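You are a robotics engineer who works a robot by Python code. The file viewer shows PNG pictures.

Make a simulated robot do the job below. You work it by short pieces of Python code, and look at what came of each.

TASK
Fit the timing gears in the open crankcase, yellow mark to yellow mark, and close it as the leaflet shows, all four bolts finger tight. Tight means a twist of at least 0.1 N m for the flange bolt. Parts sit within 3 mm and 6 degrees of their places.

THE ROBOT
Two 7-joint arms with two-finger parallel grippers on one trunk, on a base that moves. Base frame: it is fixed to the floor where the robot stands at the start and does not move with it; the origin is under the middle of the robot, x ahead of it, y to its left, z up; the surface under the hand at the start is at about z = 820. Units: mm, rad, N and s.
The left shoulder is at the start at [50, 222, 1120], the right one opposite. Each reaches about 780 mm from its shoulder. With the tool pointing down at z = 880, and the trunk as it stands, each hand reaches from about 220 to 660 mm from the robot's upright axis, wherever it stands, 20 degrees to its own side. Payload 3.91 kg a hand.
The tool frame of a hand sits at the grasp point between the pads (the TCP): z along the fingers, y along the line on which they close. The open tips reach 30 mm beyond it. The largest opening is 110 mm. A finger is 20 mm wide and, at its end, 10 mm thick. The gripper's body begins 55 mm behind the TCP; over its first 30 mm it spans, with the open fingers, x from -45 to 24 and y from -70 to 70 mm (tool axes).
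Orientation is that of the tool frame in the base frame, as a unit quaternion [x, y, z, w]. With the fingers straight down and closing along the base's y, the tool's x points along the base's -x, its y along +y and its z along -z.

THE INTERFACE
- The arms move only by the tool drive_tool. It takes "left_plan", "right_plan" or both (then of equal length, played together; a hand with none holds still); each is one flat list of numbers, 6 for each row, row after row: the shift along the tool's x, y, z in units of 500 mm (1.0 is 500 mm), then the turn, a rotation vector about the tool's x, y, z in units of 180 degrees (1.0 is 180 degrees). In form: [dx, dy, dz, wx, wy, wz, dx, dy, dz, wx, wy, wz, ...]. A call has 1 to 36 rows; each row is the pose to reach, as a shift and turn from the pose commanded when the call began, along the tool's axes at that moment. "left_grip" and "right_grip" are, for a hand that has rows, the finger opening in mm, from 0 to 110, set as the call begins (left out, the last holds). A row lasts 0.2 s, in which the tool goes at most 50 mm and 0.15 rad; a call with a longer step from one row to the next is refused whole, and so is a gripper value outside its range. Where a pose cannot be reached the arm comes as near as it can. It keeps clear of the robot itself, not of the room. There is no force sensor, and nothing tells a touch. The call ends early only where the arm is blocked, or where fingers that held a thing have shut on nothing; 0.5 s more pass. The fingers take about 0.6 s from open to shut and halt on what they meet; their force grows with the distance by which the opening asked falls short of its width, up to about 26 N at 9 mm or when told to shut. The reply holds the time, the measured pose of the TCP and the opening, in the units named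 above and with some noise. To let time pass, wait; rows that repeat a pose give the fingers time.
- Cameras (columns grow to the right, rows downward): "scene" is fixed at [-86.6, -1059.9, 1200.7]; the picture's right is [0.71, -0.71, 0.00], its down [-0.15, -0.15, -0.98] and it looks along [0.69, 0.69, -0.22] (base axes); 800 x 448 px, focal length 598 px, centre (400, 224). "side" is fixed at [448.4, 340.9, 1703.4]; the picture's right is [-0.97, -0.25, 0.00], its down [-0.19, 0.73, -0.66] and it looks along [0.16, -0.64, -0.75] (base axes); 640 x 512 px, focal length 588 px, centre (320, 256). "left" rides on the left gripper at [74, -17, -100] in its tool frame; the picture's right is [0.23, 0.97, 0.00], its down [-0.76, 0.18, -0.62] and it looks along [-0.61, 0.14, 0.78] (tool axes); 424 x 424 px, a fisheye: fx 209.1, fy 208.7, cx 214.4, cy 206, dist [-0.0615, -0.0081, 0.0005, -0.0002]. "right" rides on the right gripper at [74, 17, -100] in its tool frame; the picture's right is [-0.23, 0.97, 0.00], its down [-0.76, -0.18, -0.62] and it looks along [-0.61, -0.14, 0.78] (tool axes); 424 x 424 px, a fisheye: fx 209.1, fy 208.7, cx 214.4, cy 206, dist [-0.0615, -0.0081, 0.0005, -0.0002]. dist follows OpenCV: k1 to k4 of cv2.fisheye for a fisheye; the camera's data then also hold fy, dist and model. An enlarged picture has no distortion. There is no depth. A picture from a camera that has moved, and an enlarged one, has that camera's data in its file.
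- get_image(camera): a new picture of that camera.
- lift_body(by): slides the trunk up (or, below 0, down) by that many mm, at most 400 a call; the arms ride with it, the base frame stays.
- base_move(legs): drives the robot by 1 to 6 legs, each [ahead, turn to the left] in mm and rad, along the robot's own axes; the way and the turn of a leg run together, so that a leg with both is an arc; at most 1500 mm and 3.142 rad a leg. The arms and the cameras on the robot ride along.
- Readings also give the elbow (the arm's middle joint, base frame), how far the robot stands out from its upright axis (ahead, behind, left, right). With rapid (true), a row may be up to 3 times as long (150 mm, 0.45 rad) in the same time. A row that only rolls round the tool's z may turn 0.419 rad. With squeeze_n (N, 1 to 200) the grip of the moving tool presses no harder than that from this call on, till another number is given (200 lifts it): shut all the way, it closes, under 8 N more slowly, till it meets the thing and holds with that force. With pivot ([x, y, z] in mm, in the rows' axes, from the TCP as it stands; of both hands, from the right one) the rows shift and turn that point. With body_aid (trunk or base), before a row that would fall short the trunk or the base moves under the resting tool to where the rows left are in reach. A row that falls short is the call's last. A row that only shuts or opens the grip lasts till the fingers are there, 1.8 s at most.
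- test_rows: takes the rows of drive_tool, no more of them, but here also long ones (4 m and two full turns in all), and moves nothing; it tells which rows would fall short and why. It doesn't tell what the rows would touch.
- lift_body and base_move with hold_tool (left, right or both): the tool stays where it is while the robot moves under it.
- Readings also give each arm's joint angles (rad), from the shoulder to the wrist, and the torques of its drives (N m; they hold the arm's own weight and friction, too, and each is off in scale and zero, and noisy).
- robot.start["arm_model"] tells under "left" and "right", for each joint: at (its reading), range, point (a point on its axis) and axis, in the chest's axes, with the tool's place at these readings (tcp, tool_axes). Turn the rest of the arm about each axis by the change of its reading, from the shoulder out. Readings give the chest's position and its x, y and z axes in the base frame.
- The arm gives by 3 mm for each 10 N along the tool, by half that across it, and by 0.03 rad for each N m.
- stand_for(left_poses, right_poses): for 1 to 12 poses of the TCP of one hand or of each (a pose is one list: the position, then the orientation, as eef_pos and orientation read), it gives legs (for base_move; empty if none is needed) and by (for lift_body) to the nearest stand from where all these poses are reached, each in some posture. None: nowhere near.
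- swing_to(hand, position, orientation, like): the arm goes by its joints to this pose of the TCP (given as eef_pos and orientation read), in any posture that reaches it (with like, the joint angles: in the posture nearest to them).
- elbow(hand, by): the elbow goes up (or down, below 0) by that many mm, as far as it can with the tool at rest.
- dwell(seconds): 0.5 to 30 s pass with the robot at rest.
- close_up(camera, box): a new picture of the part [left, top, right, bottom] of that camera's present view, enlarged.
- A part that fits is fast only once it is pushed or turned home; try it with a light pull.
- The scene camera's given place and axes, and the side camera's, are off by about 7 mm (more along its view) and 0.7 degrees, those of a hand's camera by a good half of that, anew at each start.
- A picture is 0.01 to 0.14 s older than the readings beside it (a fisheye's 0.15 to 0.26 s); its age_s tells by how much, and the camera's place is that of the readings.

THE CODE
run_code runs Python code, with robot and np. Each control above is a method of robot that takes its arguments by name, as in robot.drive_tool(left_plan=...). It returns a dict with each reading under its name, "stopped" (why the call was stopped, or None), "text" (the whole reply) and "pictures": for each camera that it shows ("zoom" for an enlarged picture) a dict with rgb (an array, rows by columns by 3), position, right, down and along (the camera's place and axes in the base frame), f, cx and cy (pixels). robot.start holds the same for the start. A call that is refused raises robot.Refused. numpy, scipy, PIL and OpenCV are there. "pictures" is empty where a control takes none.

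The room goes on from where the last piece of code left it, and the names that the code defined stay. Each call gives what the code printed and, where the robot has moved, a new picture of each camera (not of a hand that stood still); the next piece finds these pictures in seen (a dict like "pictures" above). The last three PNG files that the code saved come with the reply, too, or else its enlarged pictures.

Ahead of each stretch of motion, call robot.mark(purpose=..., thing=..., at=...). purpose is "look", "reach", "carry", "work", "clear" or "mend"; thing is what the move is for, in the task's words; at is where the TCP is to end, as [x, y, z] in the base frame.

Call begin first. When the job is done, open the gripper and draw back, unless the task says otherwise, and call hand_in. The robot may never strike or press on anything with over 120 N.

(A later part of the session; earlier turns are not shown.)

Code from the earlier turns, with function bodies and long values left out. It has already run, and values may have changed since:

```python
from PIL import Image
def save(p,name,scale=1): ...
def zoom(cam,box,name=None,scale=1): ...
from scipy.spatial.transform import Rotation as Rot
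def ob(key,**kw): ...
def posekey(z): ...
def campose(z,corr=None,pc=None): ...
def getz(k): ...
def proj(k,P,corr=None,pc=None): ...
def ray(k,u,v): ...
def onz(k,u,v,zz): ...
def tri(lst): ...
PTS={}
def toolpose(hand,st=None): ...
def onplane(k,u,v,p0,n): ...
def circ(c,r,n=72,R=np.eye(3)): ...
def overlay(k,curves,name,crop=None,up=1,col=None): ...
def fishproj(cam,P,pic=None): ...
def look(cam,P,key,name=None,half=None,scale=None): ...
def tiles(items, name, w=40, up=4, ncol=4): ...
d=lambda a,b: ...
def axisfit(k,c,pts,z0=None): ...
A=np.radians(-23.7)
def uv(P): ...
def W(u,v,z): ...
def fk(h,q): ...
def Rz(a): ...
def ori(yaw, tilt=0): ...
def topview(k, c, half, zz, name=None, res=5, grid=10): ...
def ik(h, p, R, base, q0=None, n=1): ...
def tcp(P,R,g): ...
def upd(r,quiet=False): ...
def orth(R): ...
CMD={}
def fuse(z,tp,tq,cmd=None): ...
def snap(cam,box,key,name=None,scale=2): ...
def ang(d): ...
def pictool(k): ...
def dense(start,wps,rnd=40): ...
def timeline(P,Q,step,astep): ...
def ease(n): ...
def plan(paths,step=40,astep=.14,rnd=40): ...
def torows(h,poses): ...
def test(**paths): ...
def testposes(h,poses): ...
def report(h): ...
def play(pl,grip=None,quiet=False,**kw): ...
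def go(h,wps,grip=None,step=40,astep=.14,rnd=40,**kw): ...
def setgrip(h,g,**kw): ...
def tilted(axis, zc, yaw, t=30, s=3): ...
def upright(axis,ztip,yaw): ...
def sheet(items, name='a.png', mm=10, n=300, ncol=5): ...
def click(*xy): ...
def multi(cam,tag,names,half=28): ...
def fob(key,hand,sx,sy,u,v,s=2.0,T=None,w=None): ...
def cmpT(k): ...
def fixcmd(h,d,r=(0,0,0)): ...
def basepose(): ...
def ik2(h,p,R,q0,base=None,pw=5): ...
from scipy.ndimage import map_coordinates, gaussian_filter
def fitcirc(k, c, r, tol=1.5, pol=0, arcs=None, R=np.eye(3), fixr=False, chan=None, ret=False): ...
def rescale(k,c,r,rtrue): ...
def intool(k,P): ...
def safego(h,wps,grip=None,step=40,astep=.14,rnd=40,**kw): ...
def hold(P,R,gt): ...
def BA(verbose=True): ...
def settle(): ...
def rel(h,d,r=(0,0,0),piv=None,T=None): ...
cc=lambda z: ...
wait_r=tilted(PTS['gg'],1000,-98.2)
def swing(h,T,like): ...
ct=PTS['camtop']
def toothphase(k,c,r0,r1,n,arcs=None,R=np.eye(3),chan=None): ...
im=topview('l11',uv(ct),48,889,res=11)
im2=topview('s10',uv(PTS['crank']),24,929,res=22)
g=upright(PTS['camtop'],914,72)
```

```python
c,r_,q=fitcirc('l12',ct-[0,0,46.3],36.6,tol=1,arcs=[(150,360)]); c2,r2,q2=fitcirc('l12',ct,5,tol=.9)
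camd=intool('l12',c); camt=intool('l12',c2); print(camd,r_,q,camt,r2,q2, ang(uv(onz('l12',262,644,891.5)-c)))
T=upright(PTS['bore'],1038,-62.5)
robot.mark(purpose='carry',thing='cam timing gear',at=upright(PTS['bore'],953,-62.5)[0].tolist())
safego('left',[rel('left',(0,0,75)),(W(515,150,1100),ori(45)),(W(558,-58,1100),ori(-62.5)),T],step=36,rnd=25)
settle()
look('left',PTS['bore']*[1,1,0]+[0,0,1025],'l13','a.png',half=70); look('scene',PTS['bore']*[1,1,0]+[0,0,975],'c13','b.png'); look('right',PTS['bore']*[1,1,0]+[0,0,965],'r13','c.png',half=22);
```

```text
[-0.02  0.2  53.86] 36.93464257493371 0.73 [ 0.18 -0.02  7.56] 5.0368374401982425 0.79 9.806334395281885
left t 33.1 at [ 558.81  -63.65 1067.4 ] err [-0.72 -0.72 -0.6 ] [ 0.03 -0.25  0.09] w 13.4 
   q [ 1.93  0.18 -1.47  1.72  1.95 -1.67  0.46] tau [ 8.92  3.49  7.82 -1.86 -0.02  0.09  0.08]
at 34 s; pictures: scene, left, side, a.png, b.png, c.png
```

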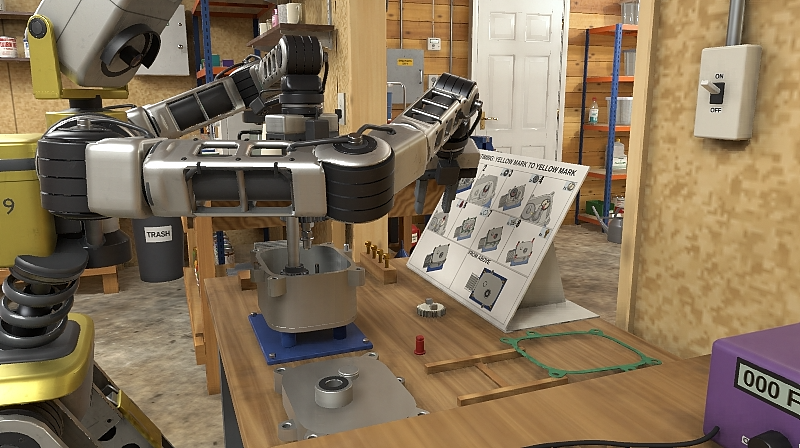

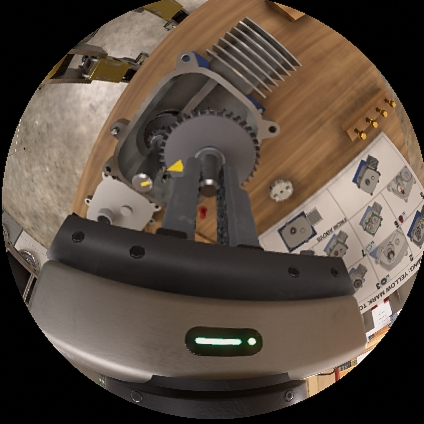

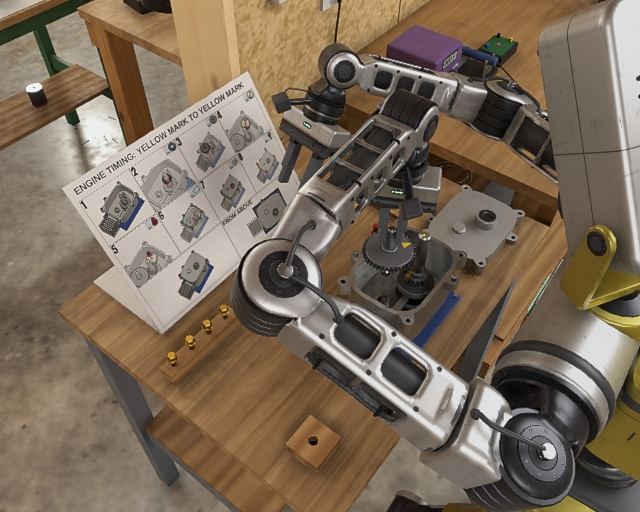

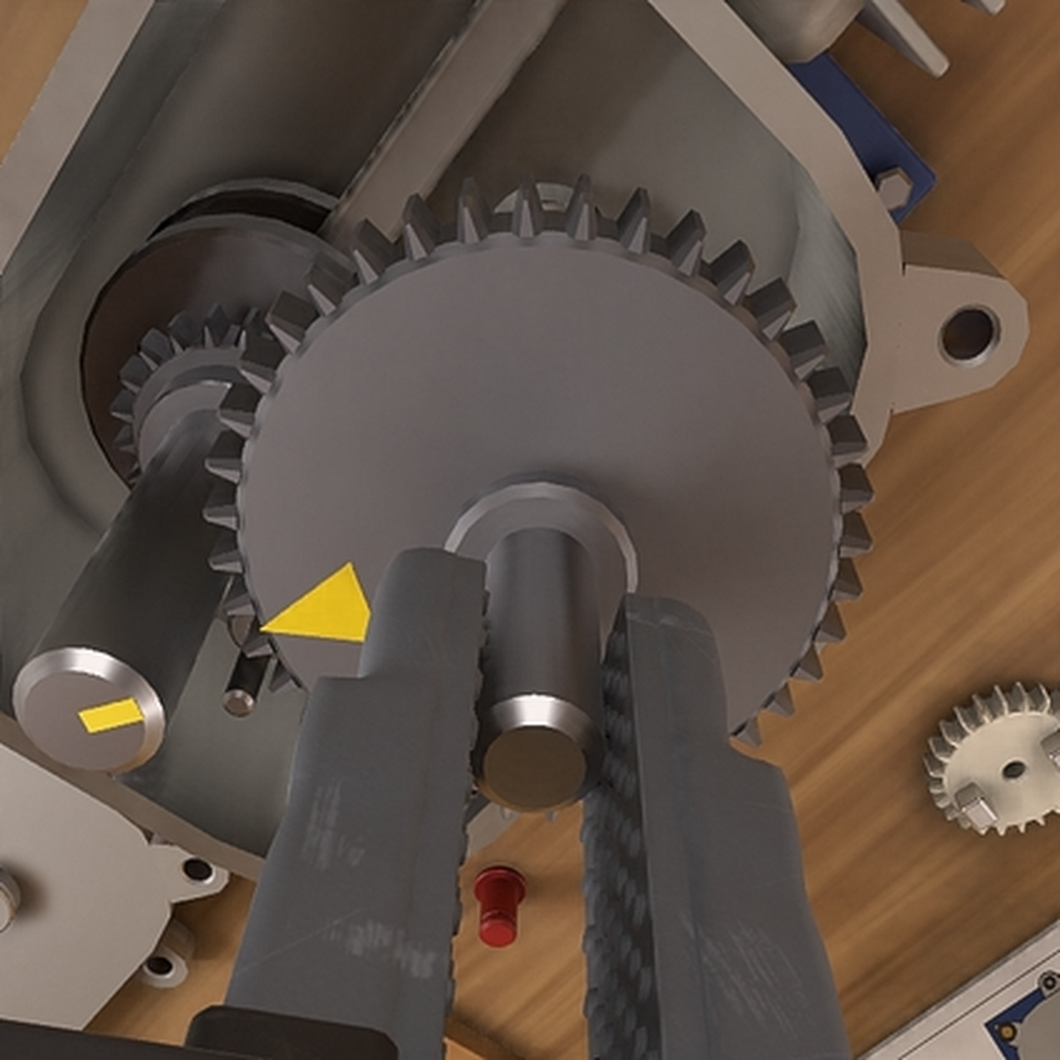

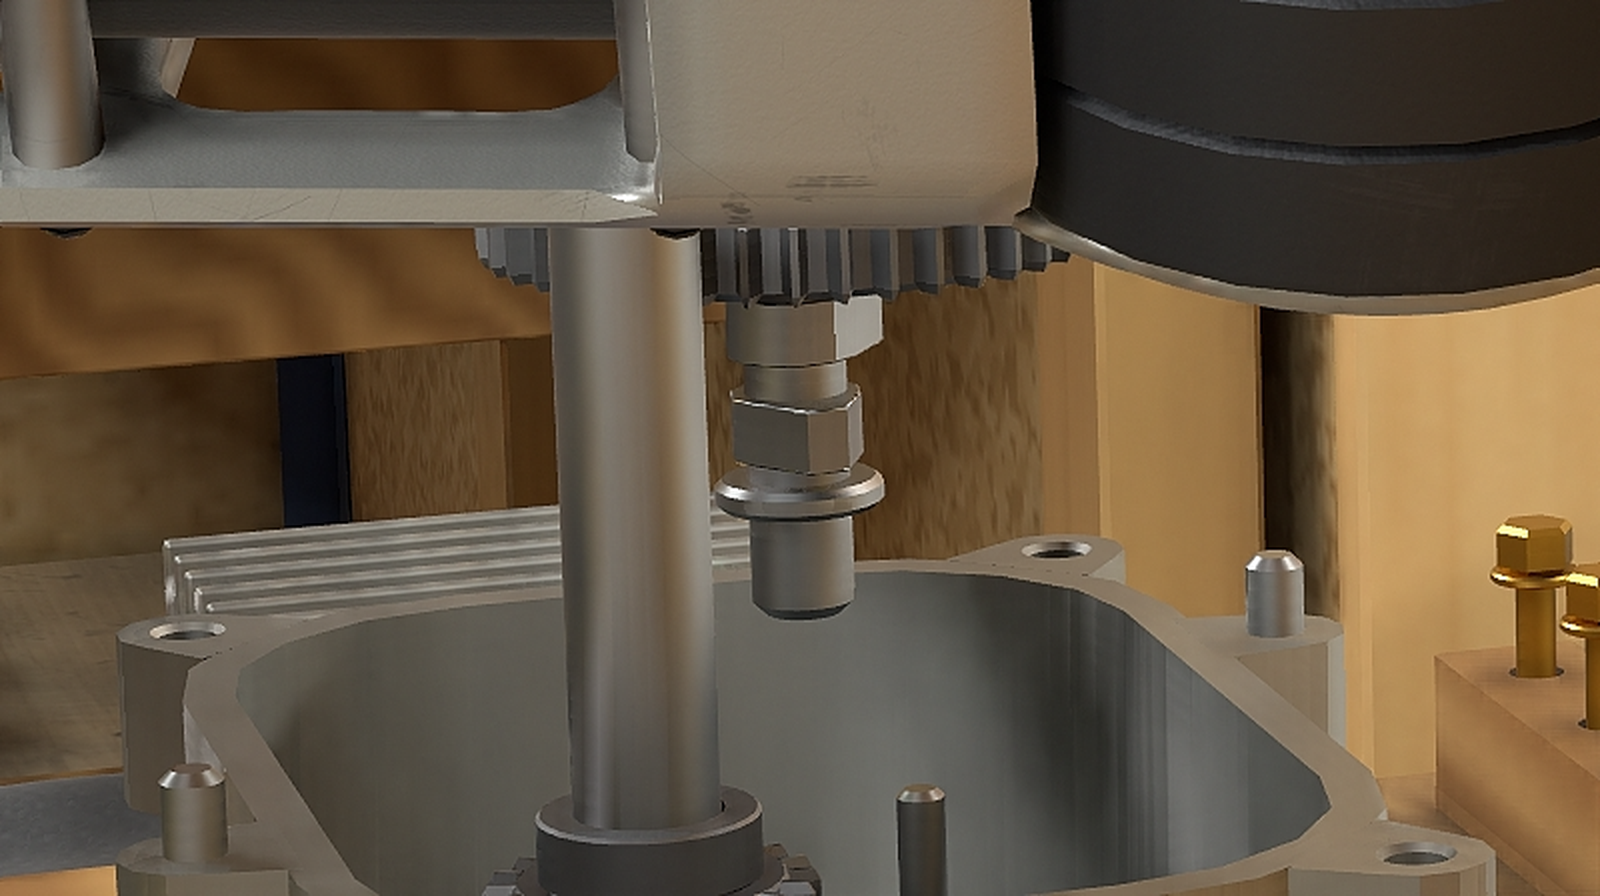

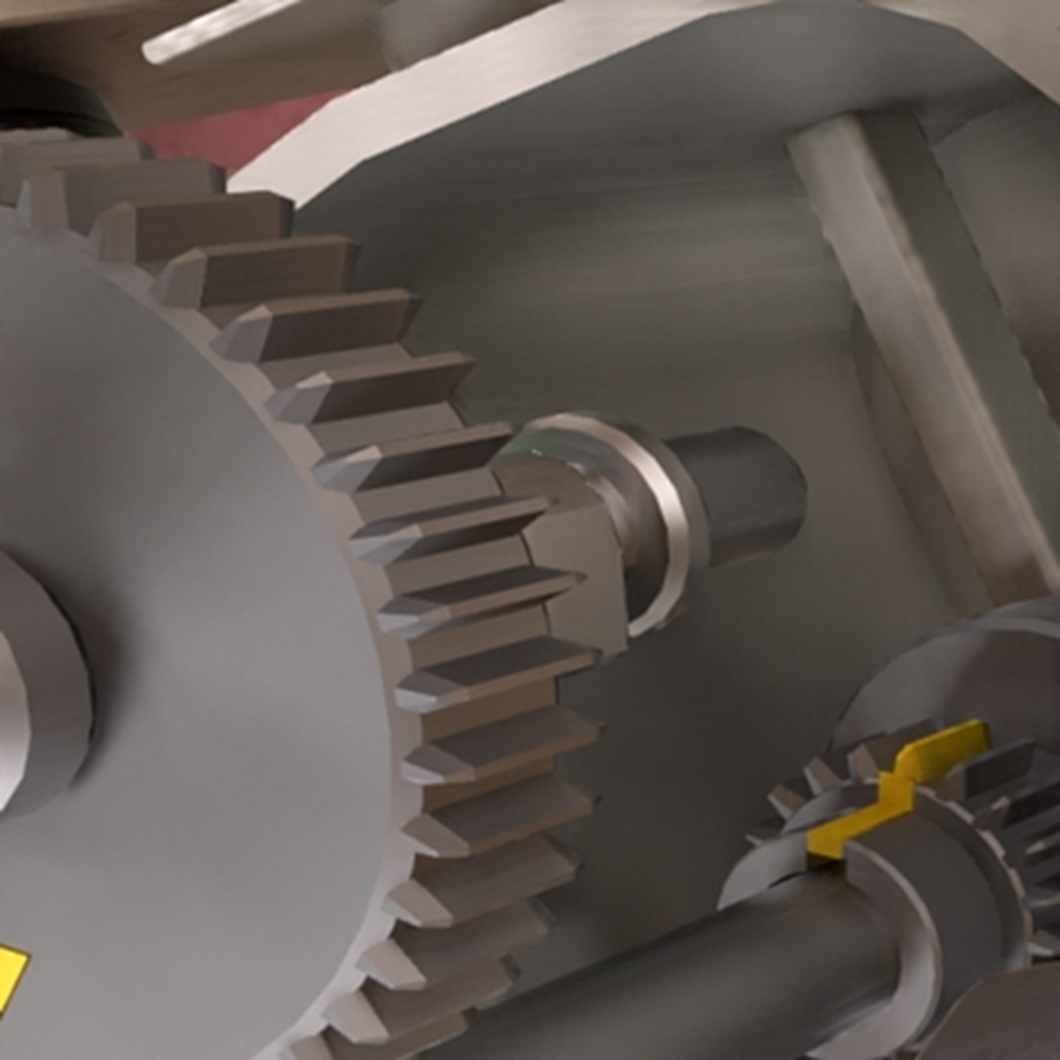

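```python
ob('l13',HD=(969,337),crank=(85,723),gov=(237,705),red=(498,934),gg=(1015,770),KD=(197,872))
it=multi('right','r13',['HC','HD','D1','gg','b1','b4'])+multi('left','l13',['HC','D2','b1','b4']); sheet(it,ncol=5)
```

```text
at 34 s; pictures: a.png
```

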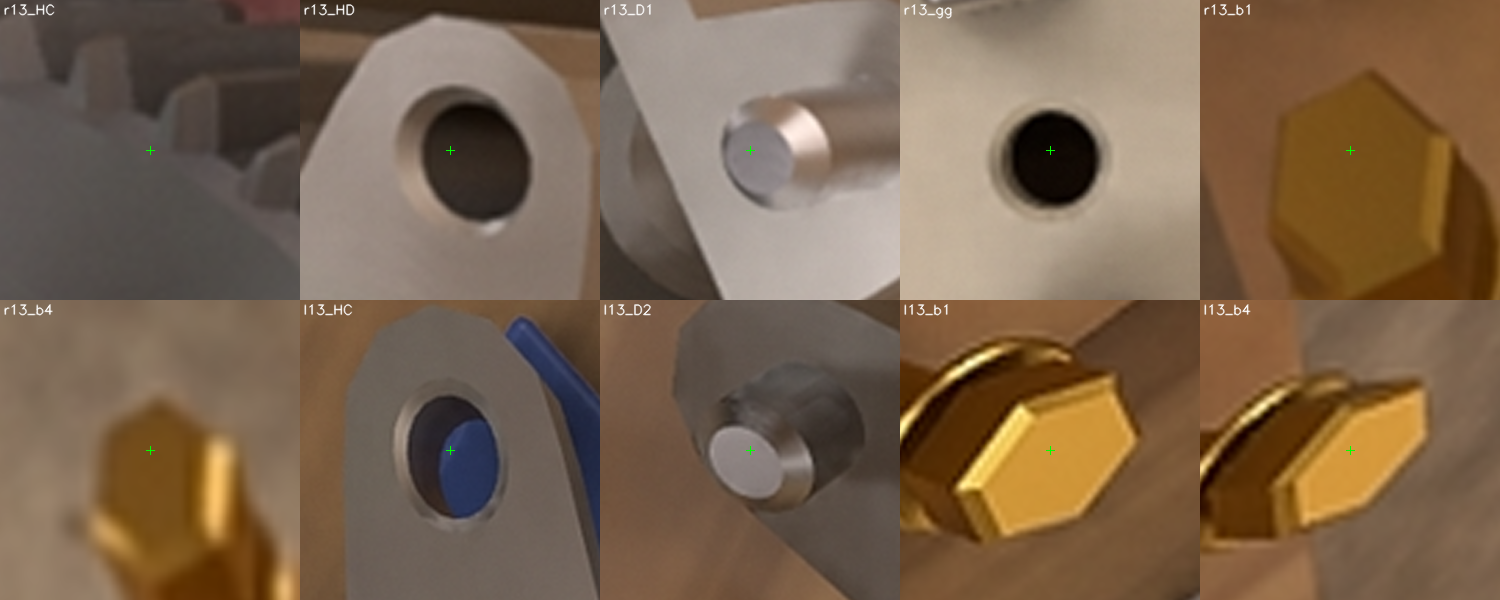

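```python
click((463,161),(760,158),(1050,159),(1355,171),(152,478),(450,454),(746,462),(1057,461),(1357,459))
BA(['crank','gg','gov','bore']); cmpT('r13'); cmpT('l13')
p,R=pictool('l13')
c,r_,q=fitcirc('l13',p+R@camd,36.8,tol=1,arcs=[(15,225)]); c2,r2,q2=fitcirc('l13',p+R@camt,5,tol=.9)
B=uv(PTS['bore']); print('disc',uv(c)-B,r_,q,'top',uv(c2)-B,r2,q2,'mark',ang(uv(onz('l13',260,631,c[2]+.4)-c))%360)
le=tri([('c13',803.5,600),('r13',755,489)]); print('low',uv(le)-B, 'collar',uv(tri([('c13',800,487),('r13',590,524)]))-B)
overlay('r13',[circ(le,7),circ(le+[0,0,16],11.5)],'a.png',crop=(440,360,860,680),up=2)
overlay('c13',[circ(le,7),circ(le+[0,0,13.5],11.5),circ(PTS['gov'],2),circ(PTS['D1'],2.2)],'b.png',crop=(680,440,1320,820),up=2)
```

```text
scene [ 2.94  6.54 -0.07] [0.6  0.29 0.21]
side [2.36 3.06 2.31] [-0.16  0.39 -0.11]
left [1.85 0.94 1.65] [-0.17  0.51  0.08]
right [ 1.03  1.38 -0.24] [0.18 0.37 0.07]
{'bore': [559.47, -63.07, 883.93], 'crank': [526.31, -113.61, 1024.46], 'gg': [772.91, -89.01, 831.08], 'gov': [554.31, -148.36, 949.19]}
cost 99.6 209 FP [ 9.8   0.86 29.99]
r13 pic-cmd [ 0.71 -0.   -0.46] [-0.07 -0.1   0.2 ] read-cmd [ 0.6  -0.29 -1.15]
l13 pic-cmd [-0.61 -0.13 -0.57] [ 0.05 -0.16  0.09] read-cmd [-0.25 -0.31  0.58]
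disc [  0.02  -0.44 129.65] 37.52778867269915 0.44 top [ -0.61   0.24 175.95] 5.040428213632291 0.82 mark 234.76538406385606
low [ 0.08  0.56 69.33] collar [ 0.01  0.84 85.45]
at 34 s; pictures: a.png, b.png
```

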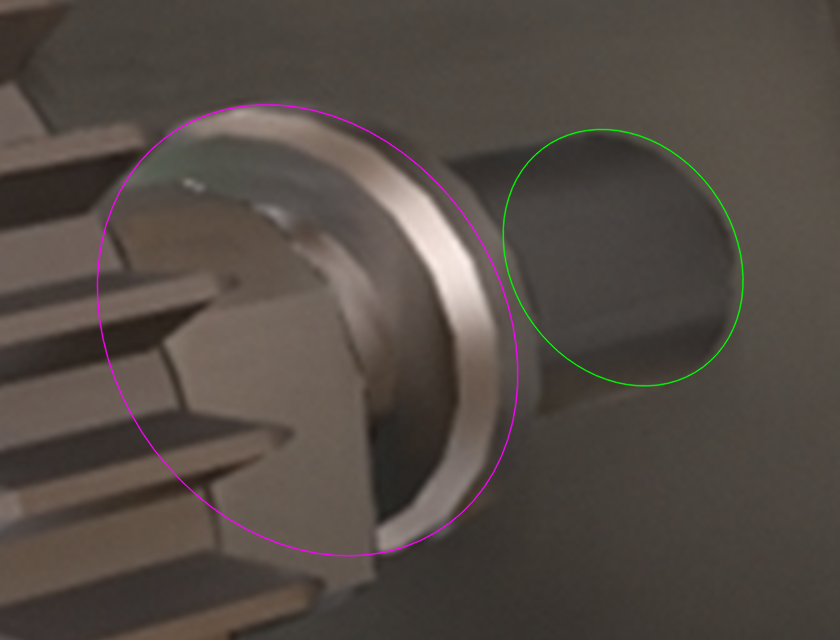

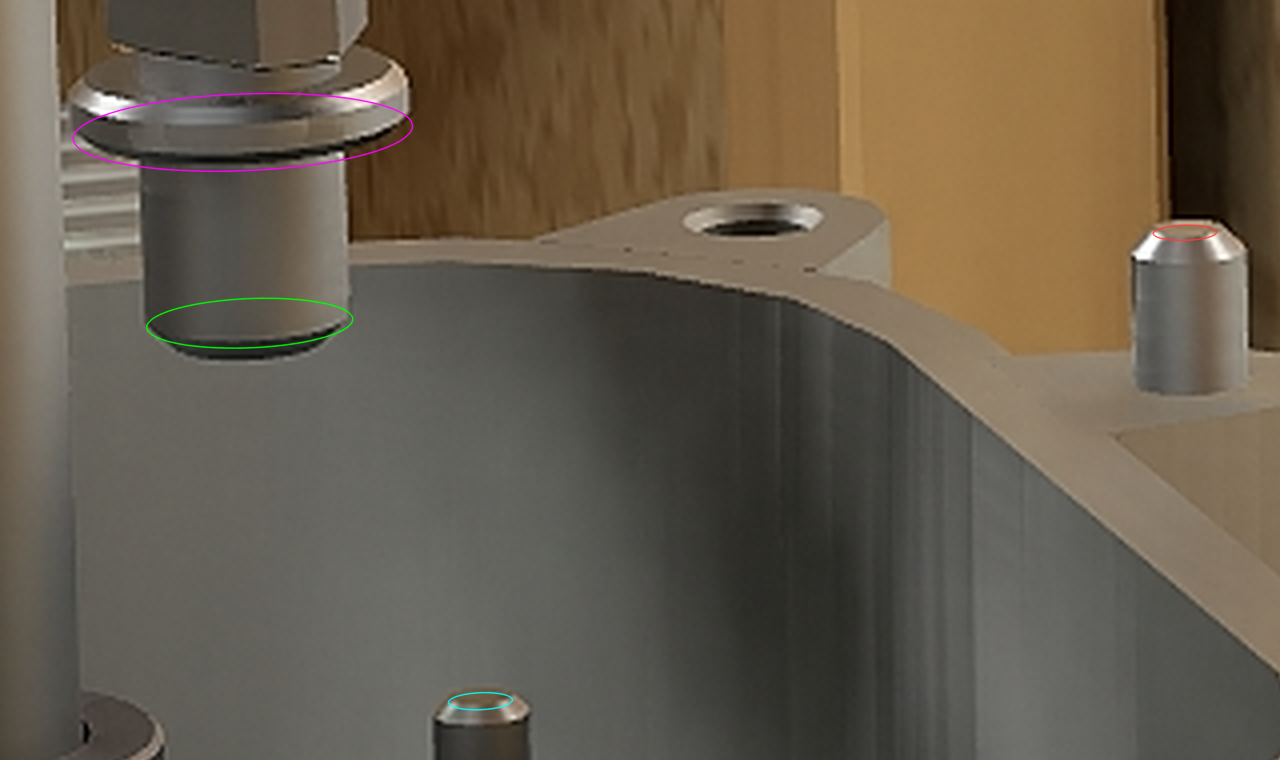

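```python
T1=rel('left',(.3,-.35,-8),(0,.2,-.3),camd)
poses=[T1]+[rel('left',(0,0,-d),T=T1) for d in (14,30,44,53,58,61,64,67,70,73,75,76)]
print(robot.test_rows(left_plan=torows('left',poses))['text'])
play({'left':poses})
look('left',W(542,-90,930),'l14','a.png',half=60); look('side',W(542,-90,935),'s14','c.png');
```

```text
every row is in reach
left t 36.3 at [559.33 -64.08 984.6 ] err [-0.69 -0.8   0.6 ] [ 0.07 -0.35 -0.01] w 13.4 
   q [ 1.8   0.18 -1.59  1.81  1.79 -1.54  0.49] tau [ 8.    1.78  7.76 -1.63 -0.19  0.05  0.04]
at 36 s; pictures: scene, left, side, a.png, c.png
```

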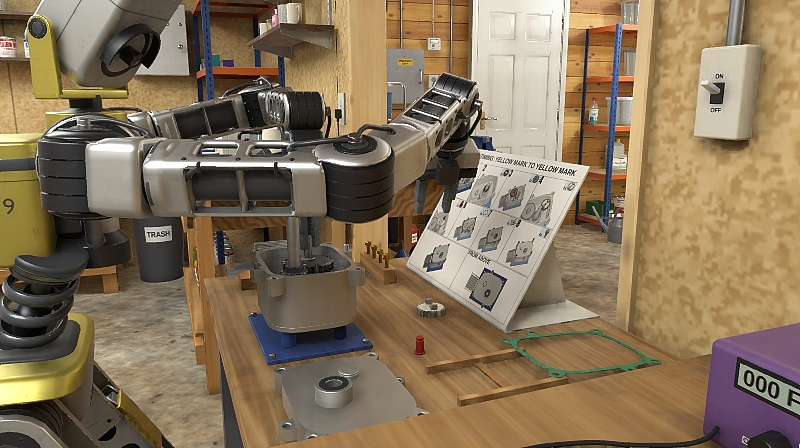

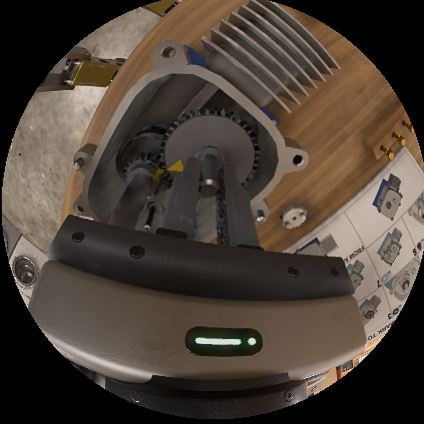

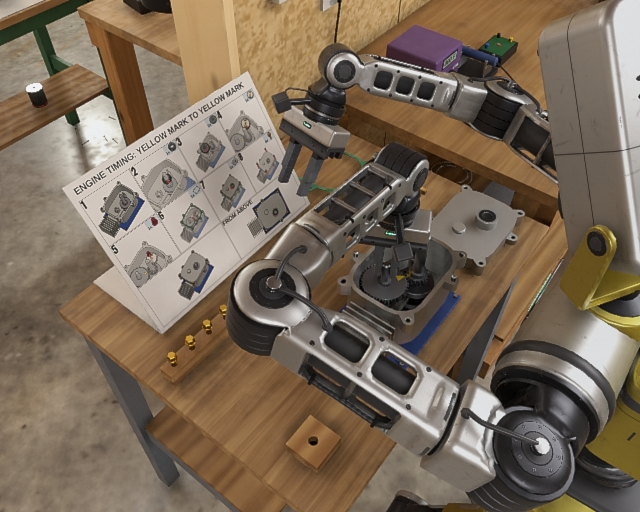

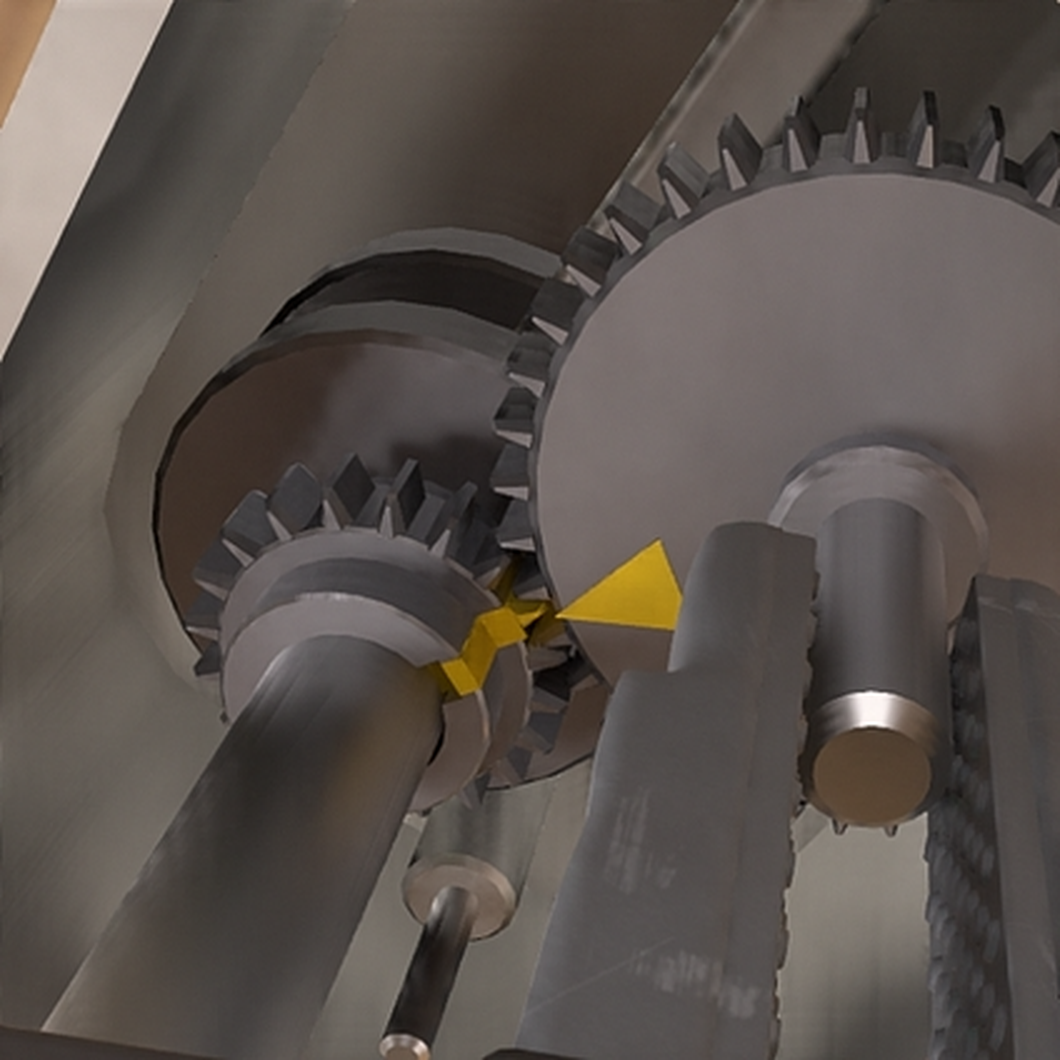

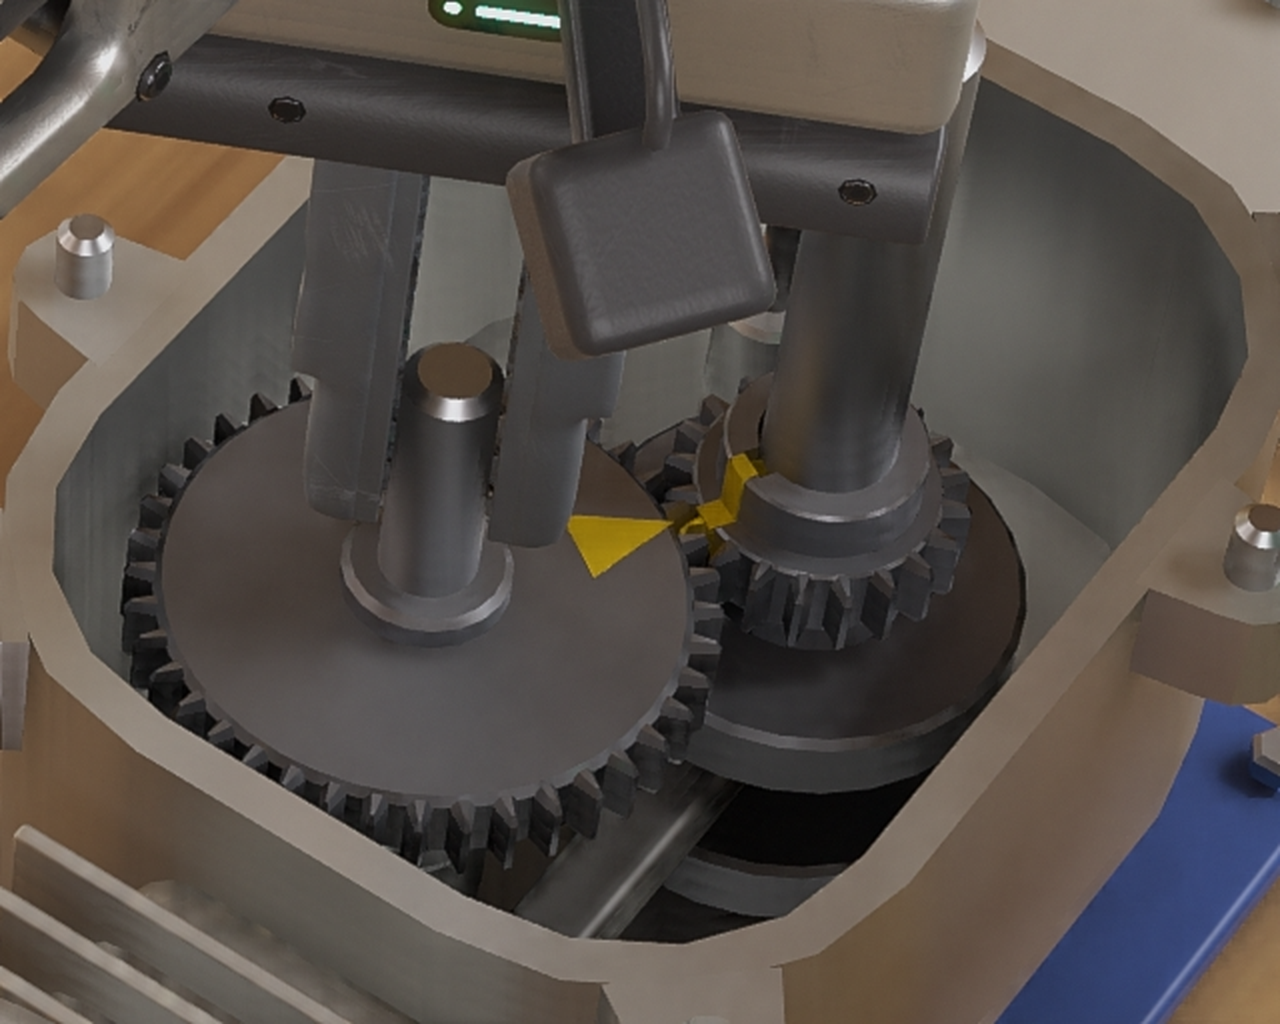

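```python
T=rel('left',(0,0,-1.8),(0,0,2.2))
robot.mark(purpose='work',thing='cam timing gear',at=T[0].tolist())
play({'left':[rel('left',(0,0,-.6),(0,0,1.4)),T]})
look('side',W(542,-90,935),'s15')
print('cam top',uv(fitcirc('s15',PTS['bore']*[1,1,0]+[0,0,976.5],5,tol=1.2)[0])-B)
topview('s15',(540,-95),50,929.3,'a.png',res=11);
```

```text
left t 37.0 at [559.5  -64.23 984.5 ] err [-0.52 -0.94  2.3 ] [ 0.12 -0.24 -0.02] w 13.4 
   q [ 1.8   0.18 -1.59  1.81  1.79 -1.54  0.53] tau [ 7.8   1.51  6.06 -0.84 -0.02  0.19  0.19]
cam top [ 0.83 -0.82 92.57]
at 37 s; pictures: scene, side, a.png
```

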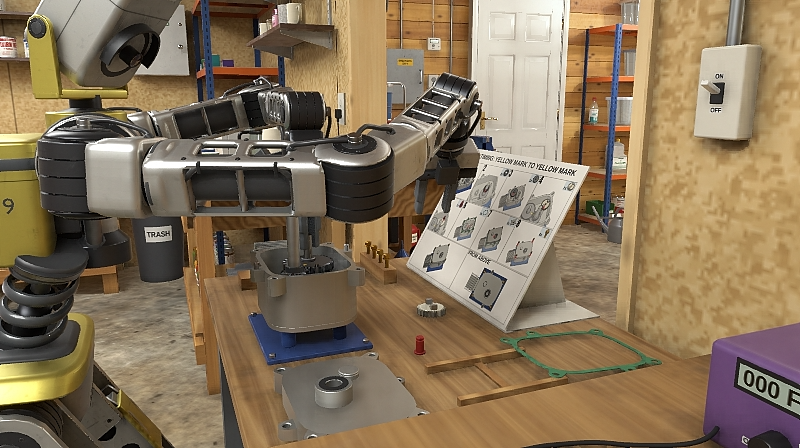

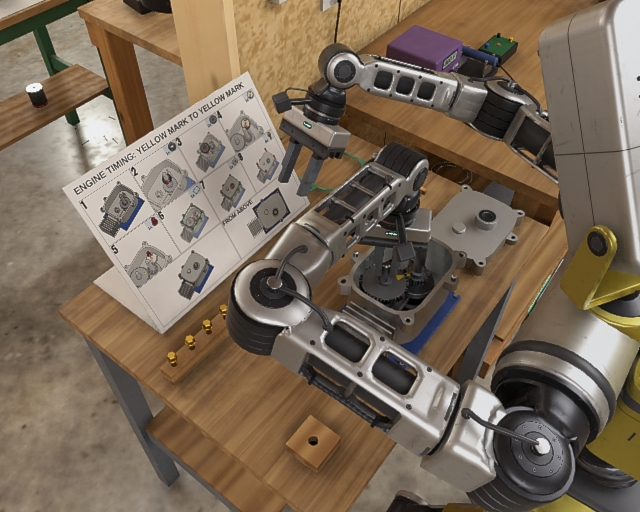

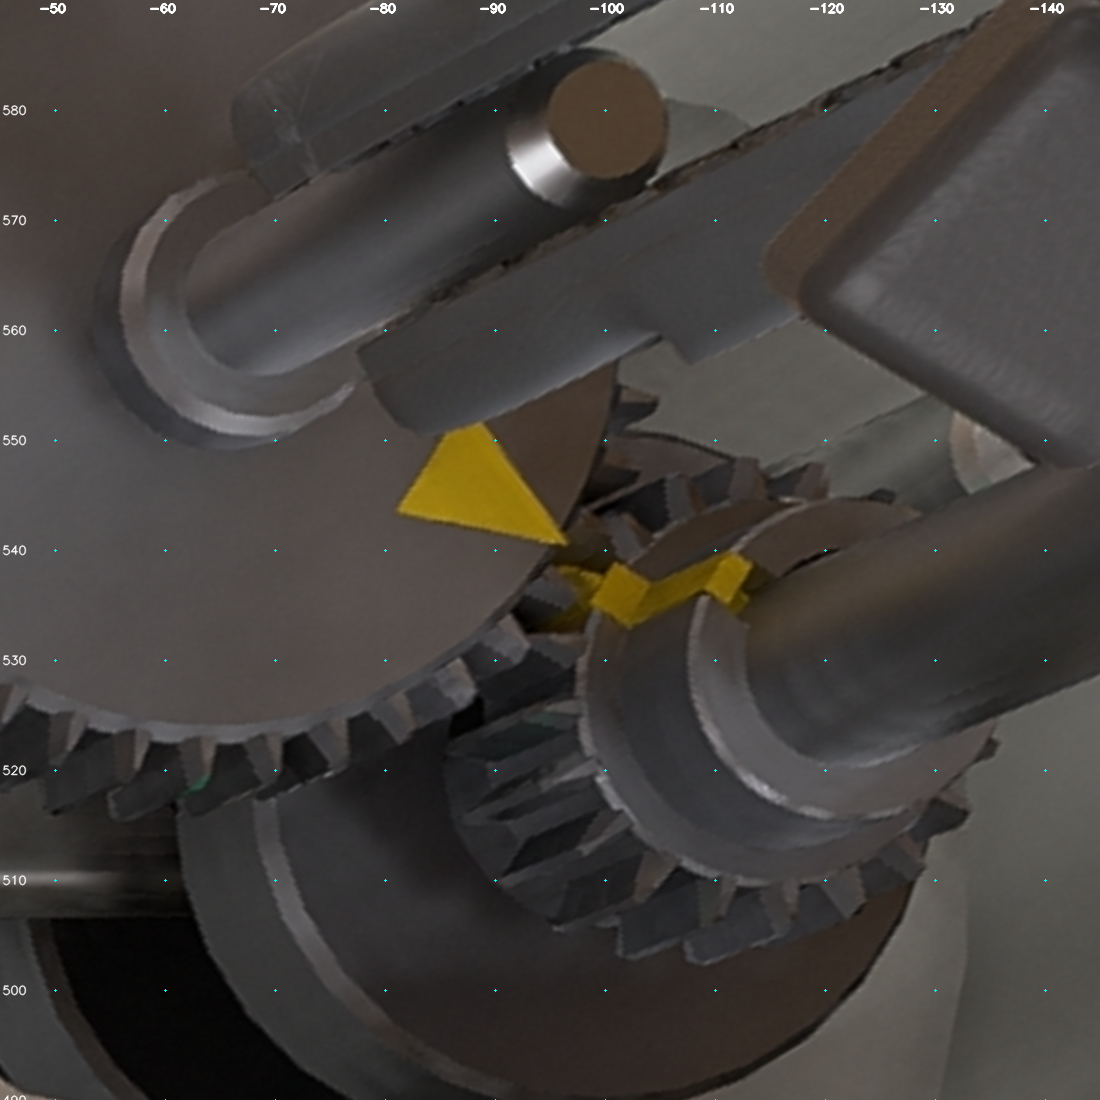

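```python
park_l=(W(640,150,1100),ori(-60))
robot.mark(purpose='clear',thing='cam timing gear',at=park_l[0].tolist())
play({'left':[rel('left',(0,0,1.5))]},{'left':26},quiet=True)
ggT=tilted(PTS['gg'],820.5,-113.2,20,4.5); pre=rel('right',(0,0,22),T=ggT)
pl=plan(dict(left=[rel('left',(0,0,65)),park_l],right=[pre]),rnd=25)
t=robot.test_rows(**{h+'_plan':torows(h,v) for h,v in pl.items()})['text']; print(t)
assert 'every row' in t
robot.mark(purpose='reach',thing='governor gear',at=ggT[0].tolist())
play(pl,dict(right=66)); settle()
look('right',PTS['gg'],'r16','a.png',half=55); look('side',W(542,-100,935),'s16','b.png')
print('cam top',uv(fitcirc('s16',PTS['bore']*[1,1,0]+[0,0,976.5],5,tol=1.2)[0])-B)
topview('s16',(535,-100),35,929.3,'c.png',res=14);
```

```text
every row is in reach
left t 40.0 at [ 639.14  150.93 1100.2 ] err [-0.86  0.93  0.2 ] [ 0.11 -0.04 -0.14] w 25.3 
   q [ 1.98  0.72 -1.54  1.68  1.92 -1.83 -0.07] tau [ 8.01 -1.19  6.33 -1.3  -0.06 -0.02  0.18]
right t 40.0 at [772.49 -94.14 874.7 ] err [ 1.76 -0.02  0.66] [ 0.16 -0.08 -0.19] w 65.5 
   q [ 1.33  0.43 -1.39  1.29  1.45 -1.25  2.83] tau [16.46  0.14  6.51  0.75  0.13  0.28 -0.06]
cam top [ 0.82 -0.78 92.57]
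at 40 s; pictures: scene, right, left, side, a.png, b.png, c.png
```

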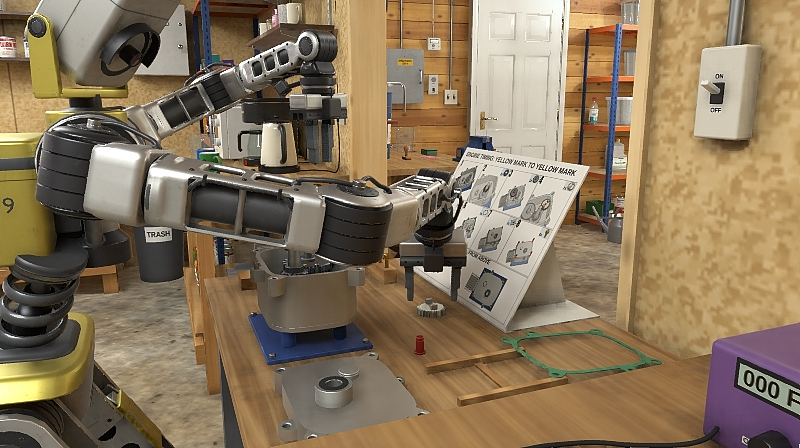

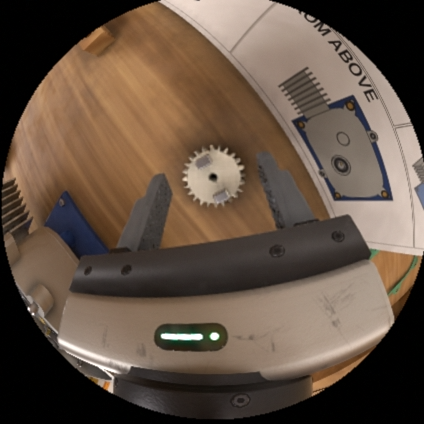

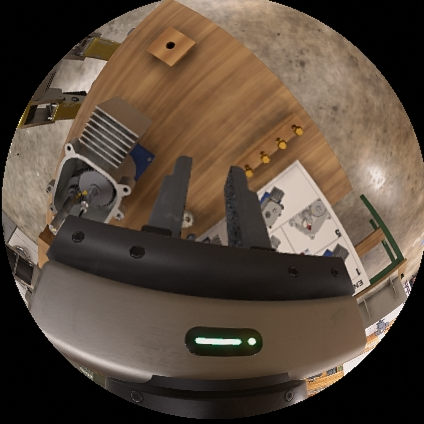

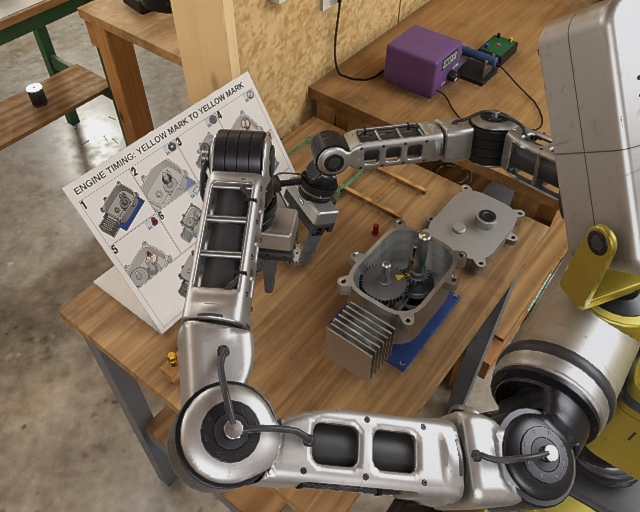

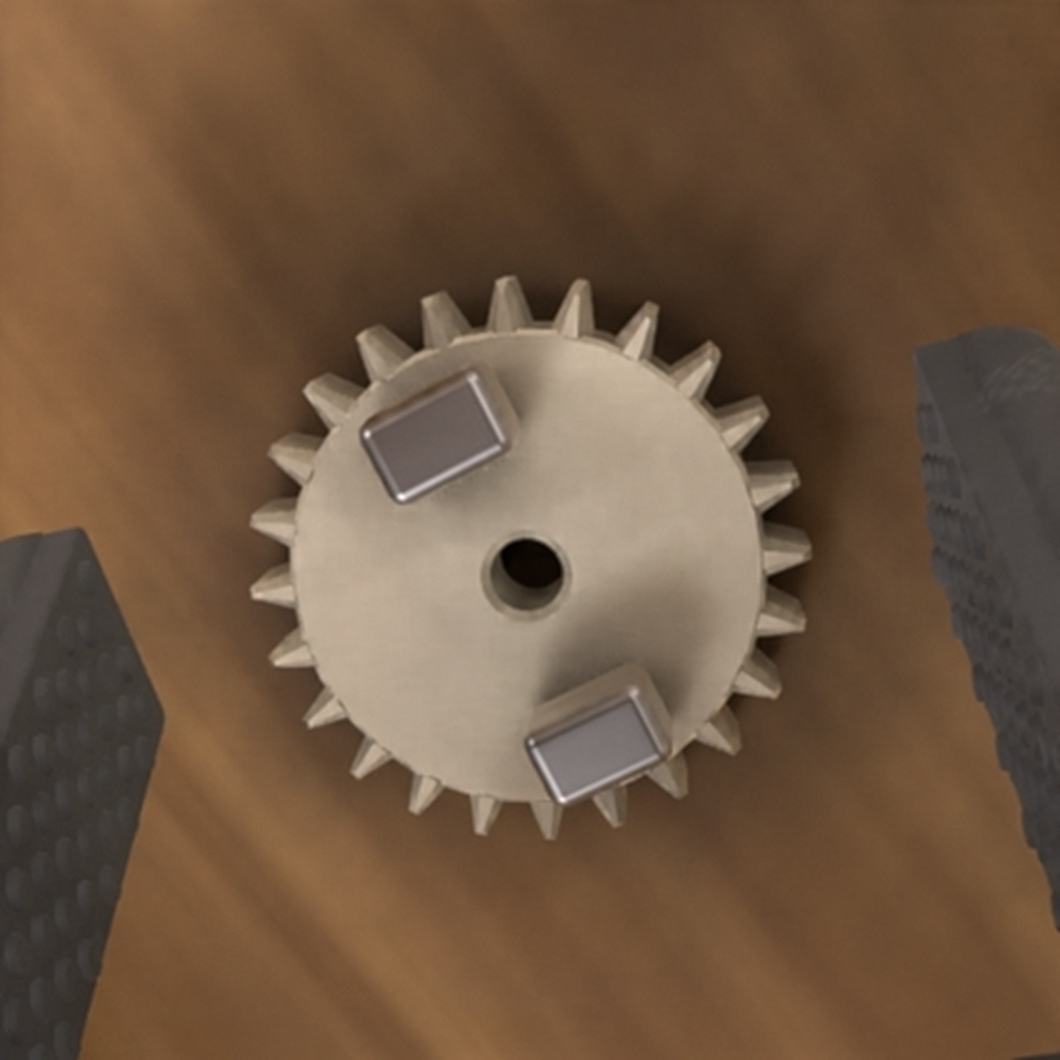

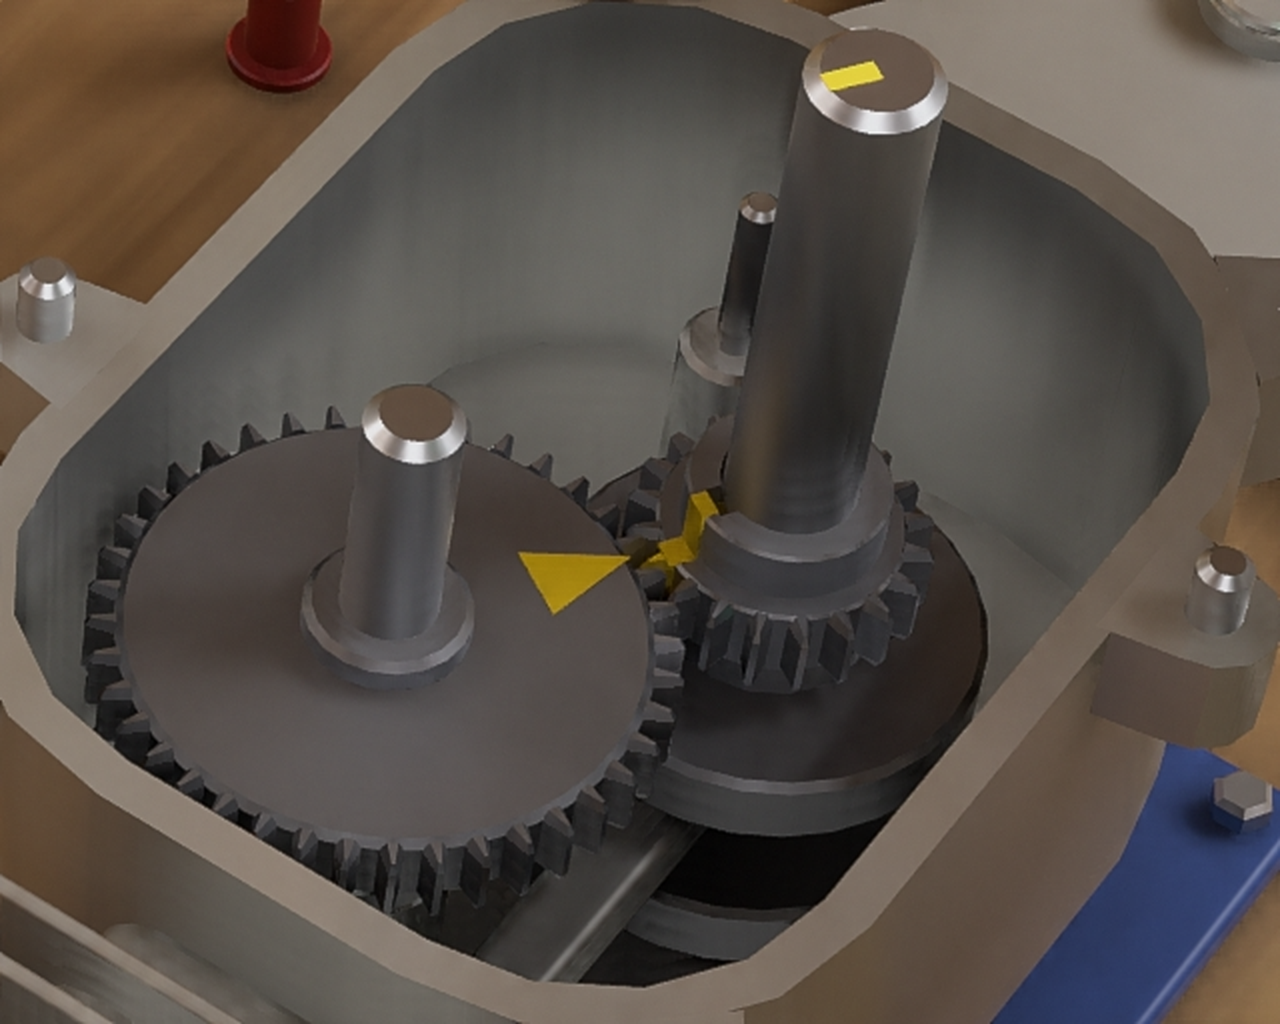

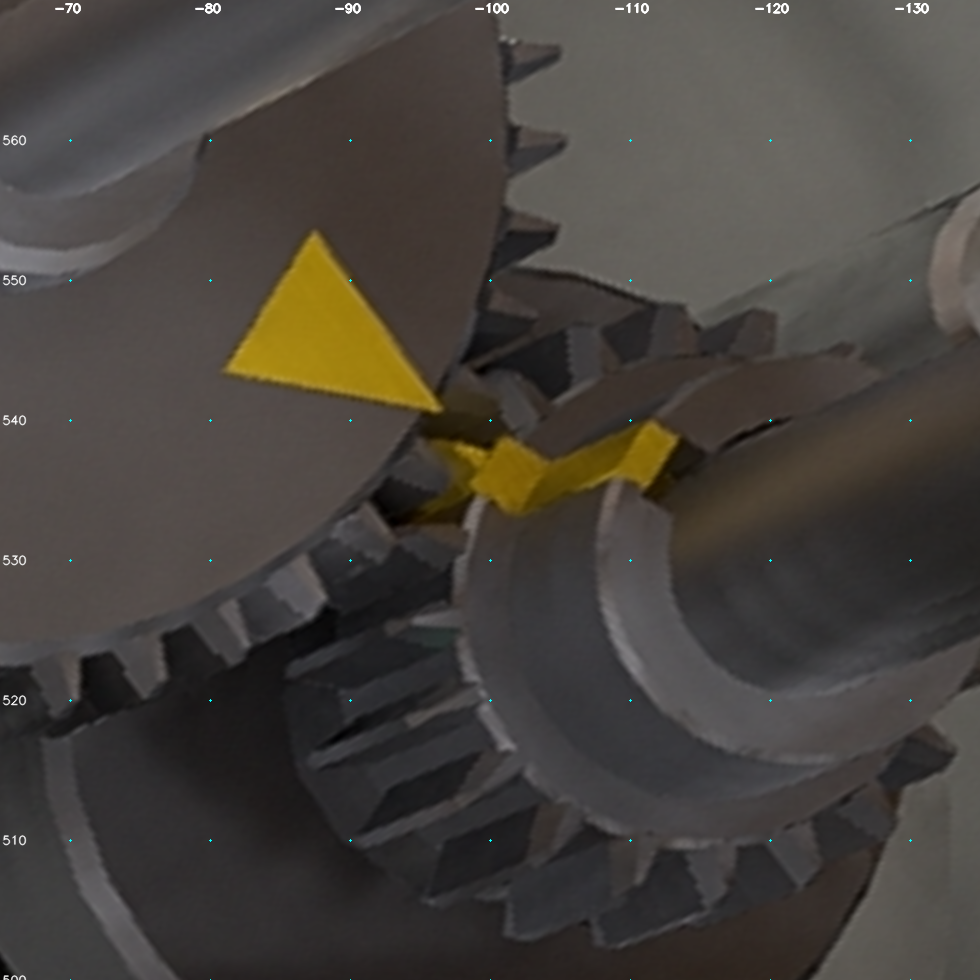

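```python
c,r_,q=fitcirc('r16',PTS['gg'],21.4,tol=1); p,R=pictool('r16'); print(uv(c-PTS['gg']),r_,q); cmpT('r16')
off=uv(p-CMD['right'][0])-uv(c-PTS['gg']); print('tool offset',off)
g=rel('right',(-off[0],-off[1],0),T=ggT)
assert np.abs(off[:2]).max()<2.5
safego('right',[g],step=12)
setgrip('right',0)
look('right',PTS['gg'],'r17','a.png',half=55); look('scene',PTS['gg'],'c17','b.png');
c,r_,q=fitcirc('r17',PTS['gg'],21.4,tol=1.2); gt=intool('r17',c); print(gt,r_,q)
```

```text
[-0.29 -0.21  0.  ] 21.650036369274066 0.56
r16 pic-cmd [ 0.86 -0.35  0.35] [ 0.14 -0.09 -0.16] read-cmd [ 0.86 -0.35  0.35]
tool offset [ 1.14 -0.14  0.35]
right t 41.4 at [769.96 -93.61 853.3 ] err [0.38 0.37 1.26] [ 0.15 -0.09 -0.09] w 65.5 
   q [ 1.29  0.43 -1.4   1.28  1.42 -1.22  2.82] tau [15.98  1.47  5.93  1.07  0.09  0.46 -0.06]
right t 42.4 at [769.83 -93.56 853.3 ] err [0.25 0.42 1.26] [ 0.15 -0.09 -0.09] w 50.0 
   q [ 1.29  0.43 -1.4   1.28  1.42 -1.22  2.82] tau [16.81  1.01  5.99  0.9   0.08  0.4   0.  ]
[-1.7  -0.13 21.91] 21.40238317788539 0.43
at 42 s; pictures: scene, right, side, a.png, b.png
```

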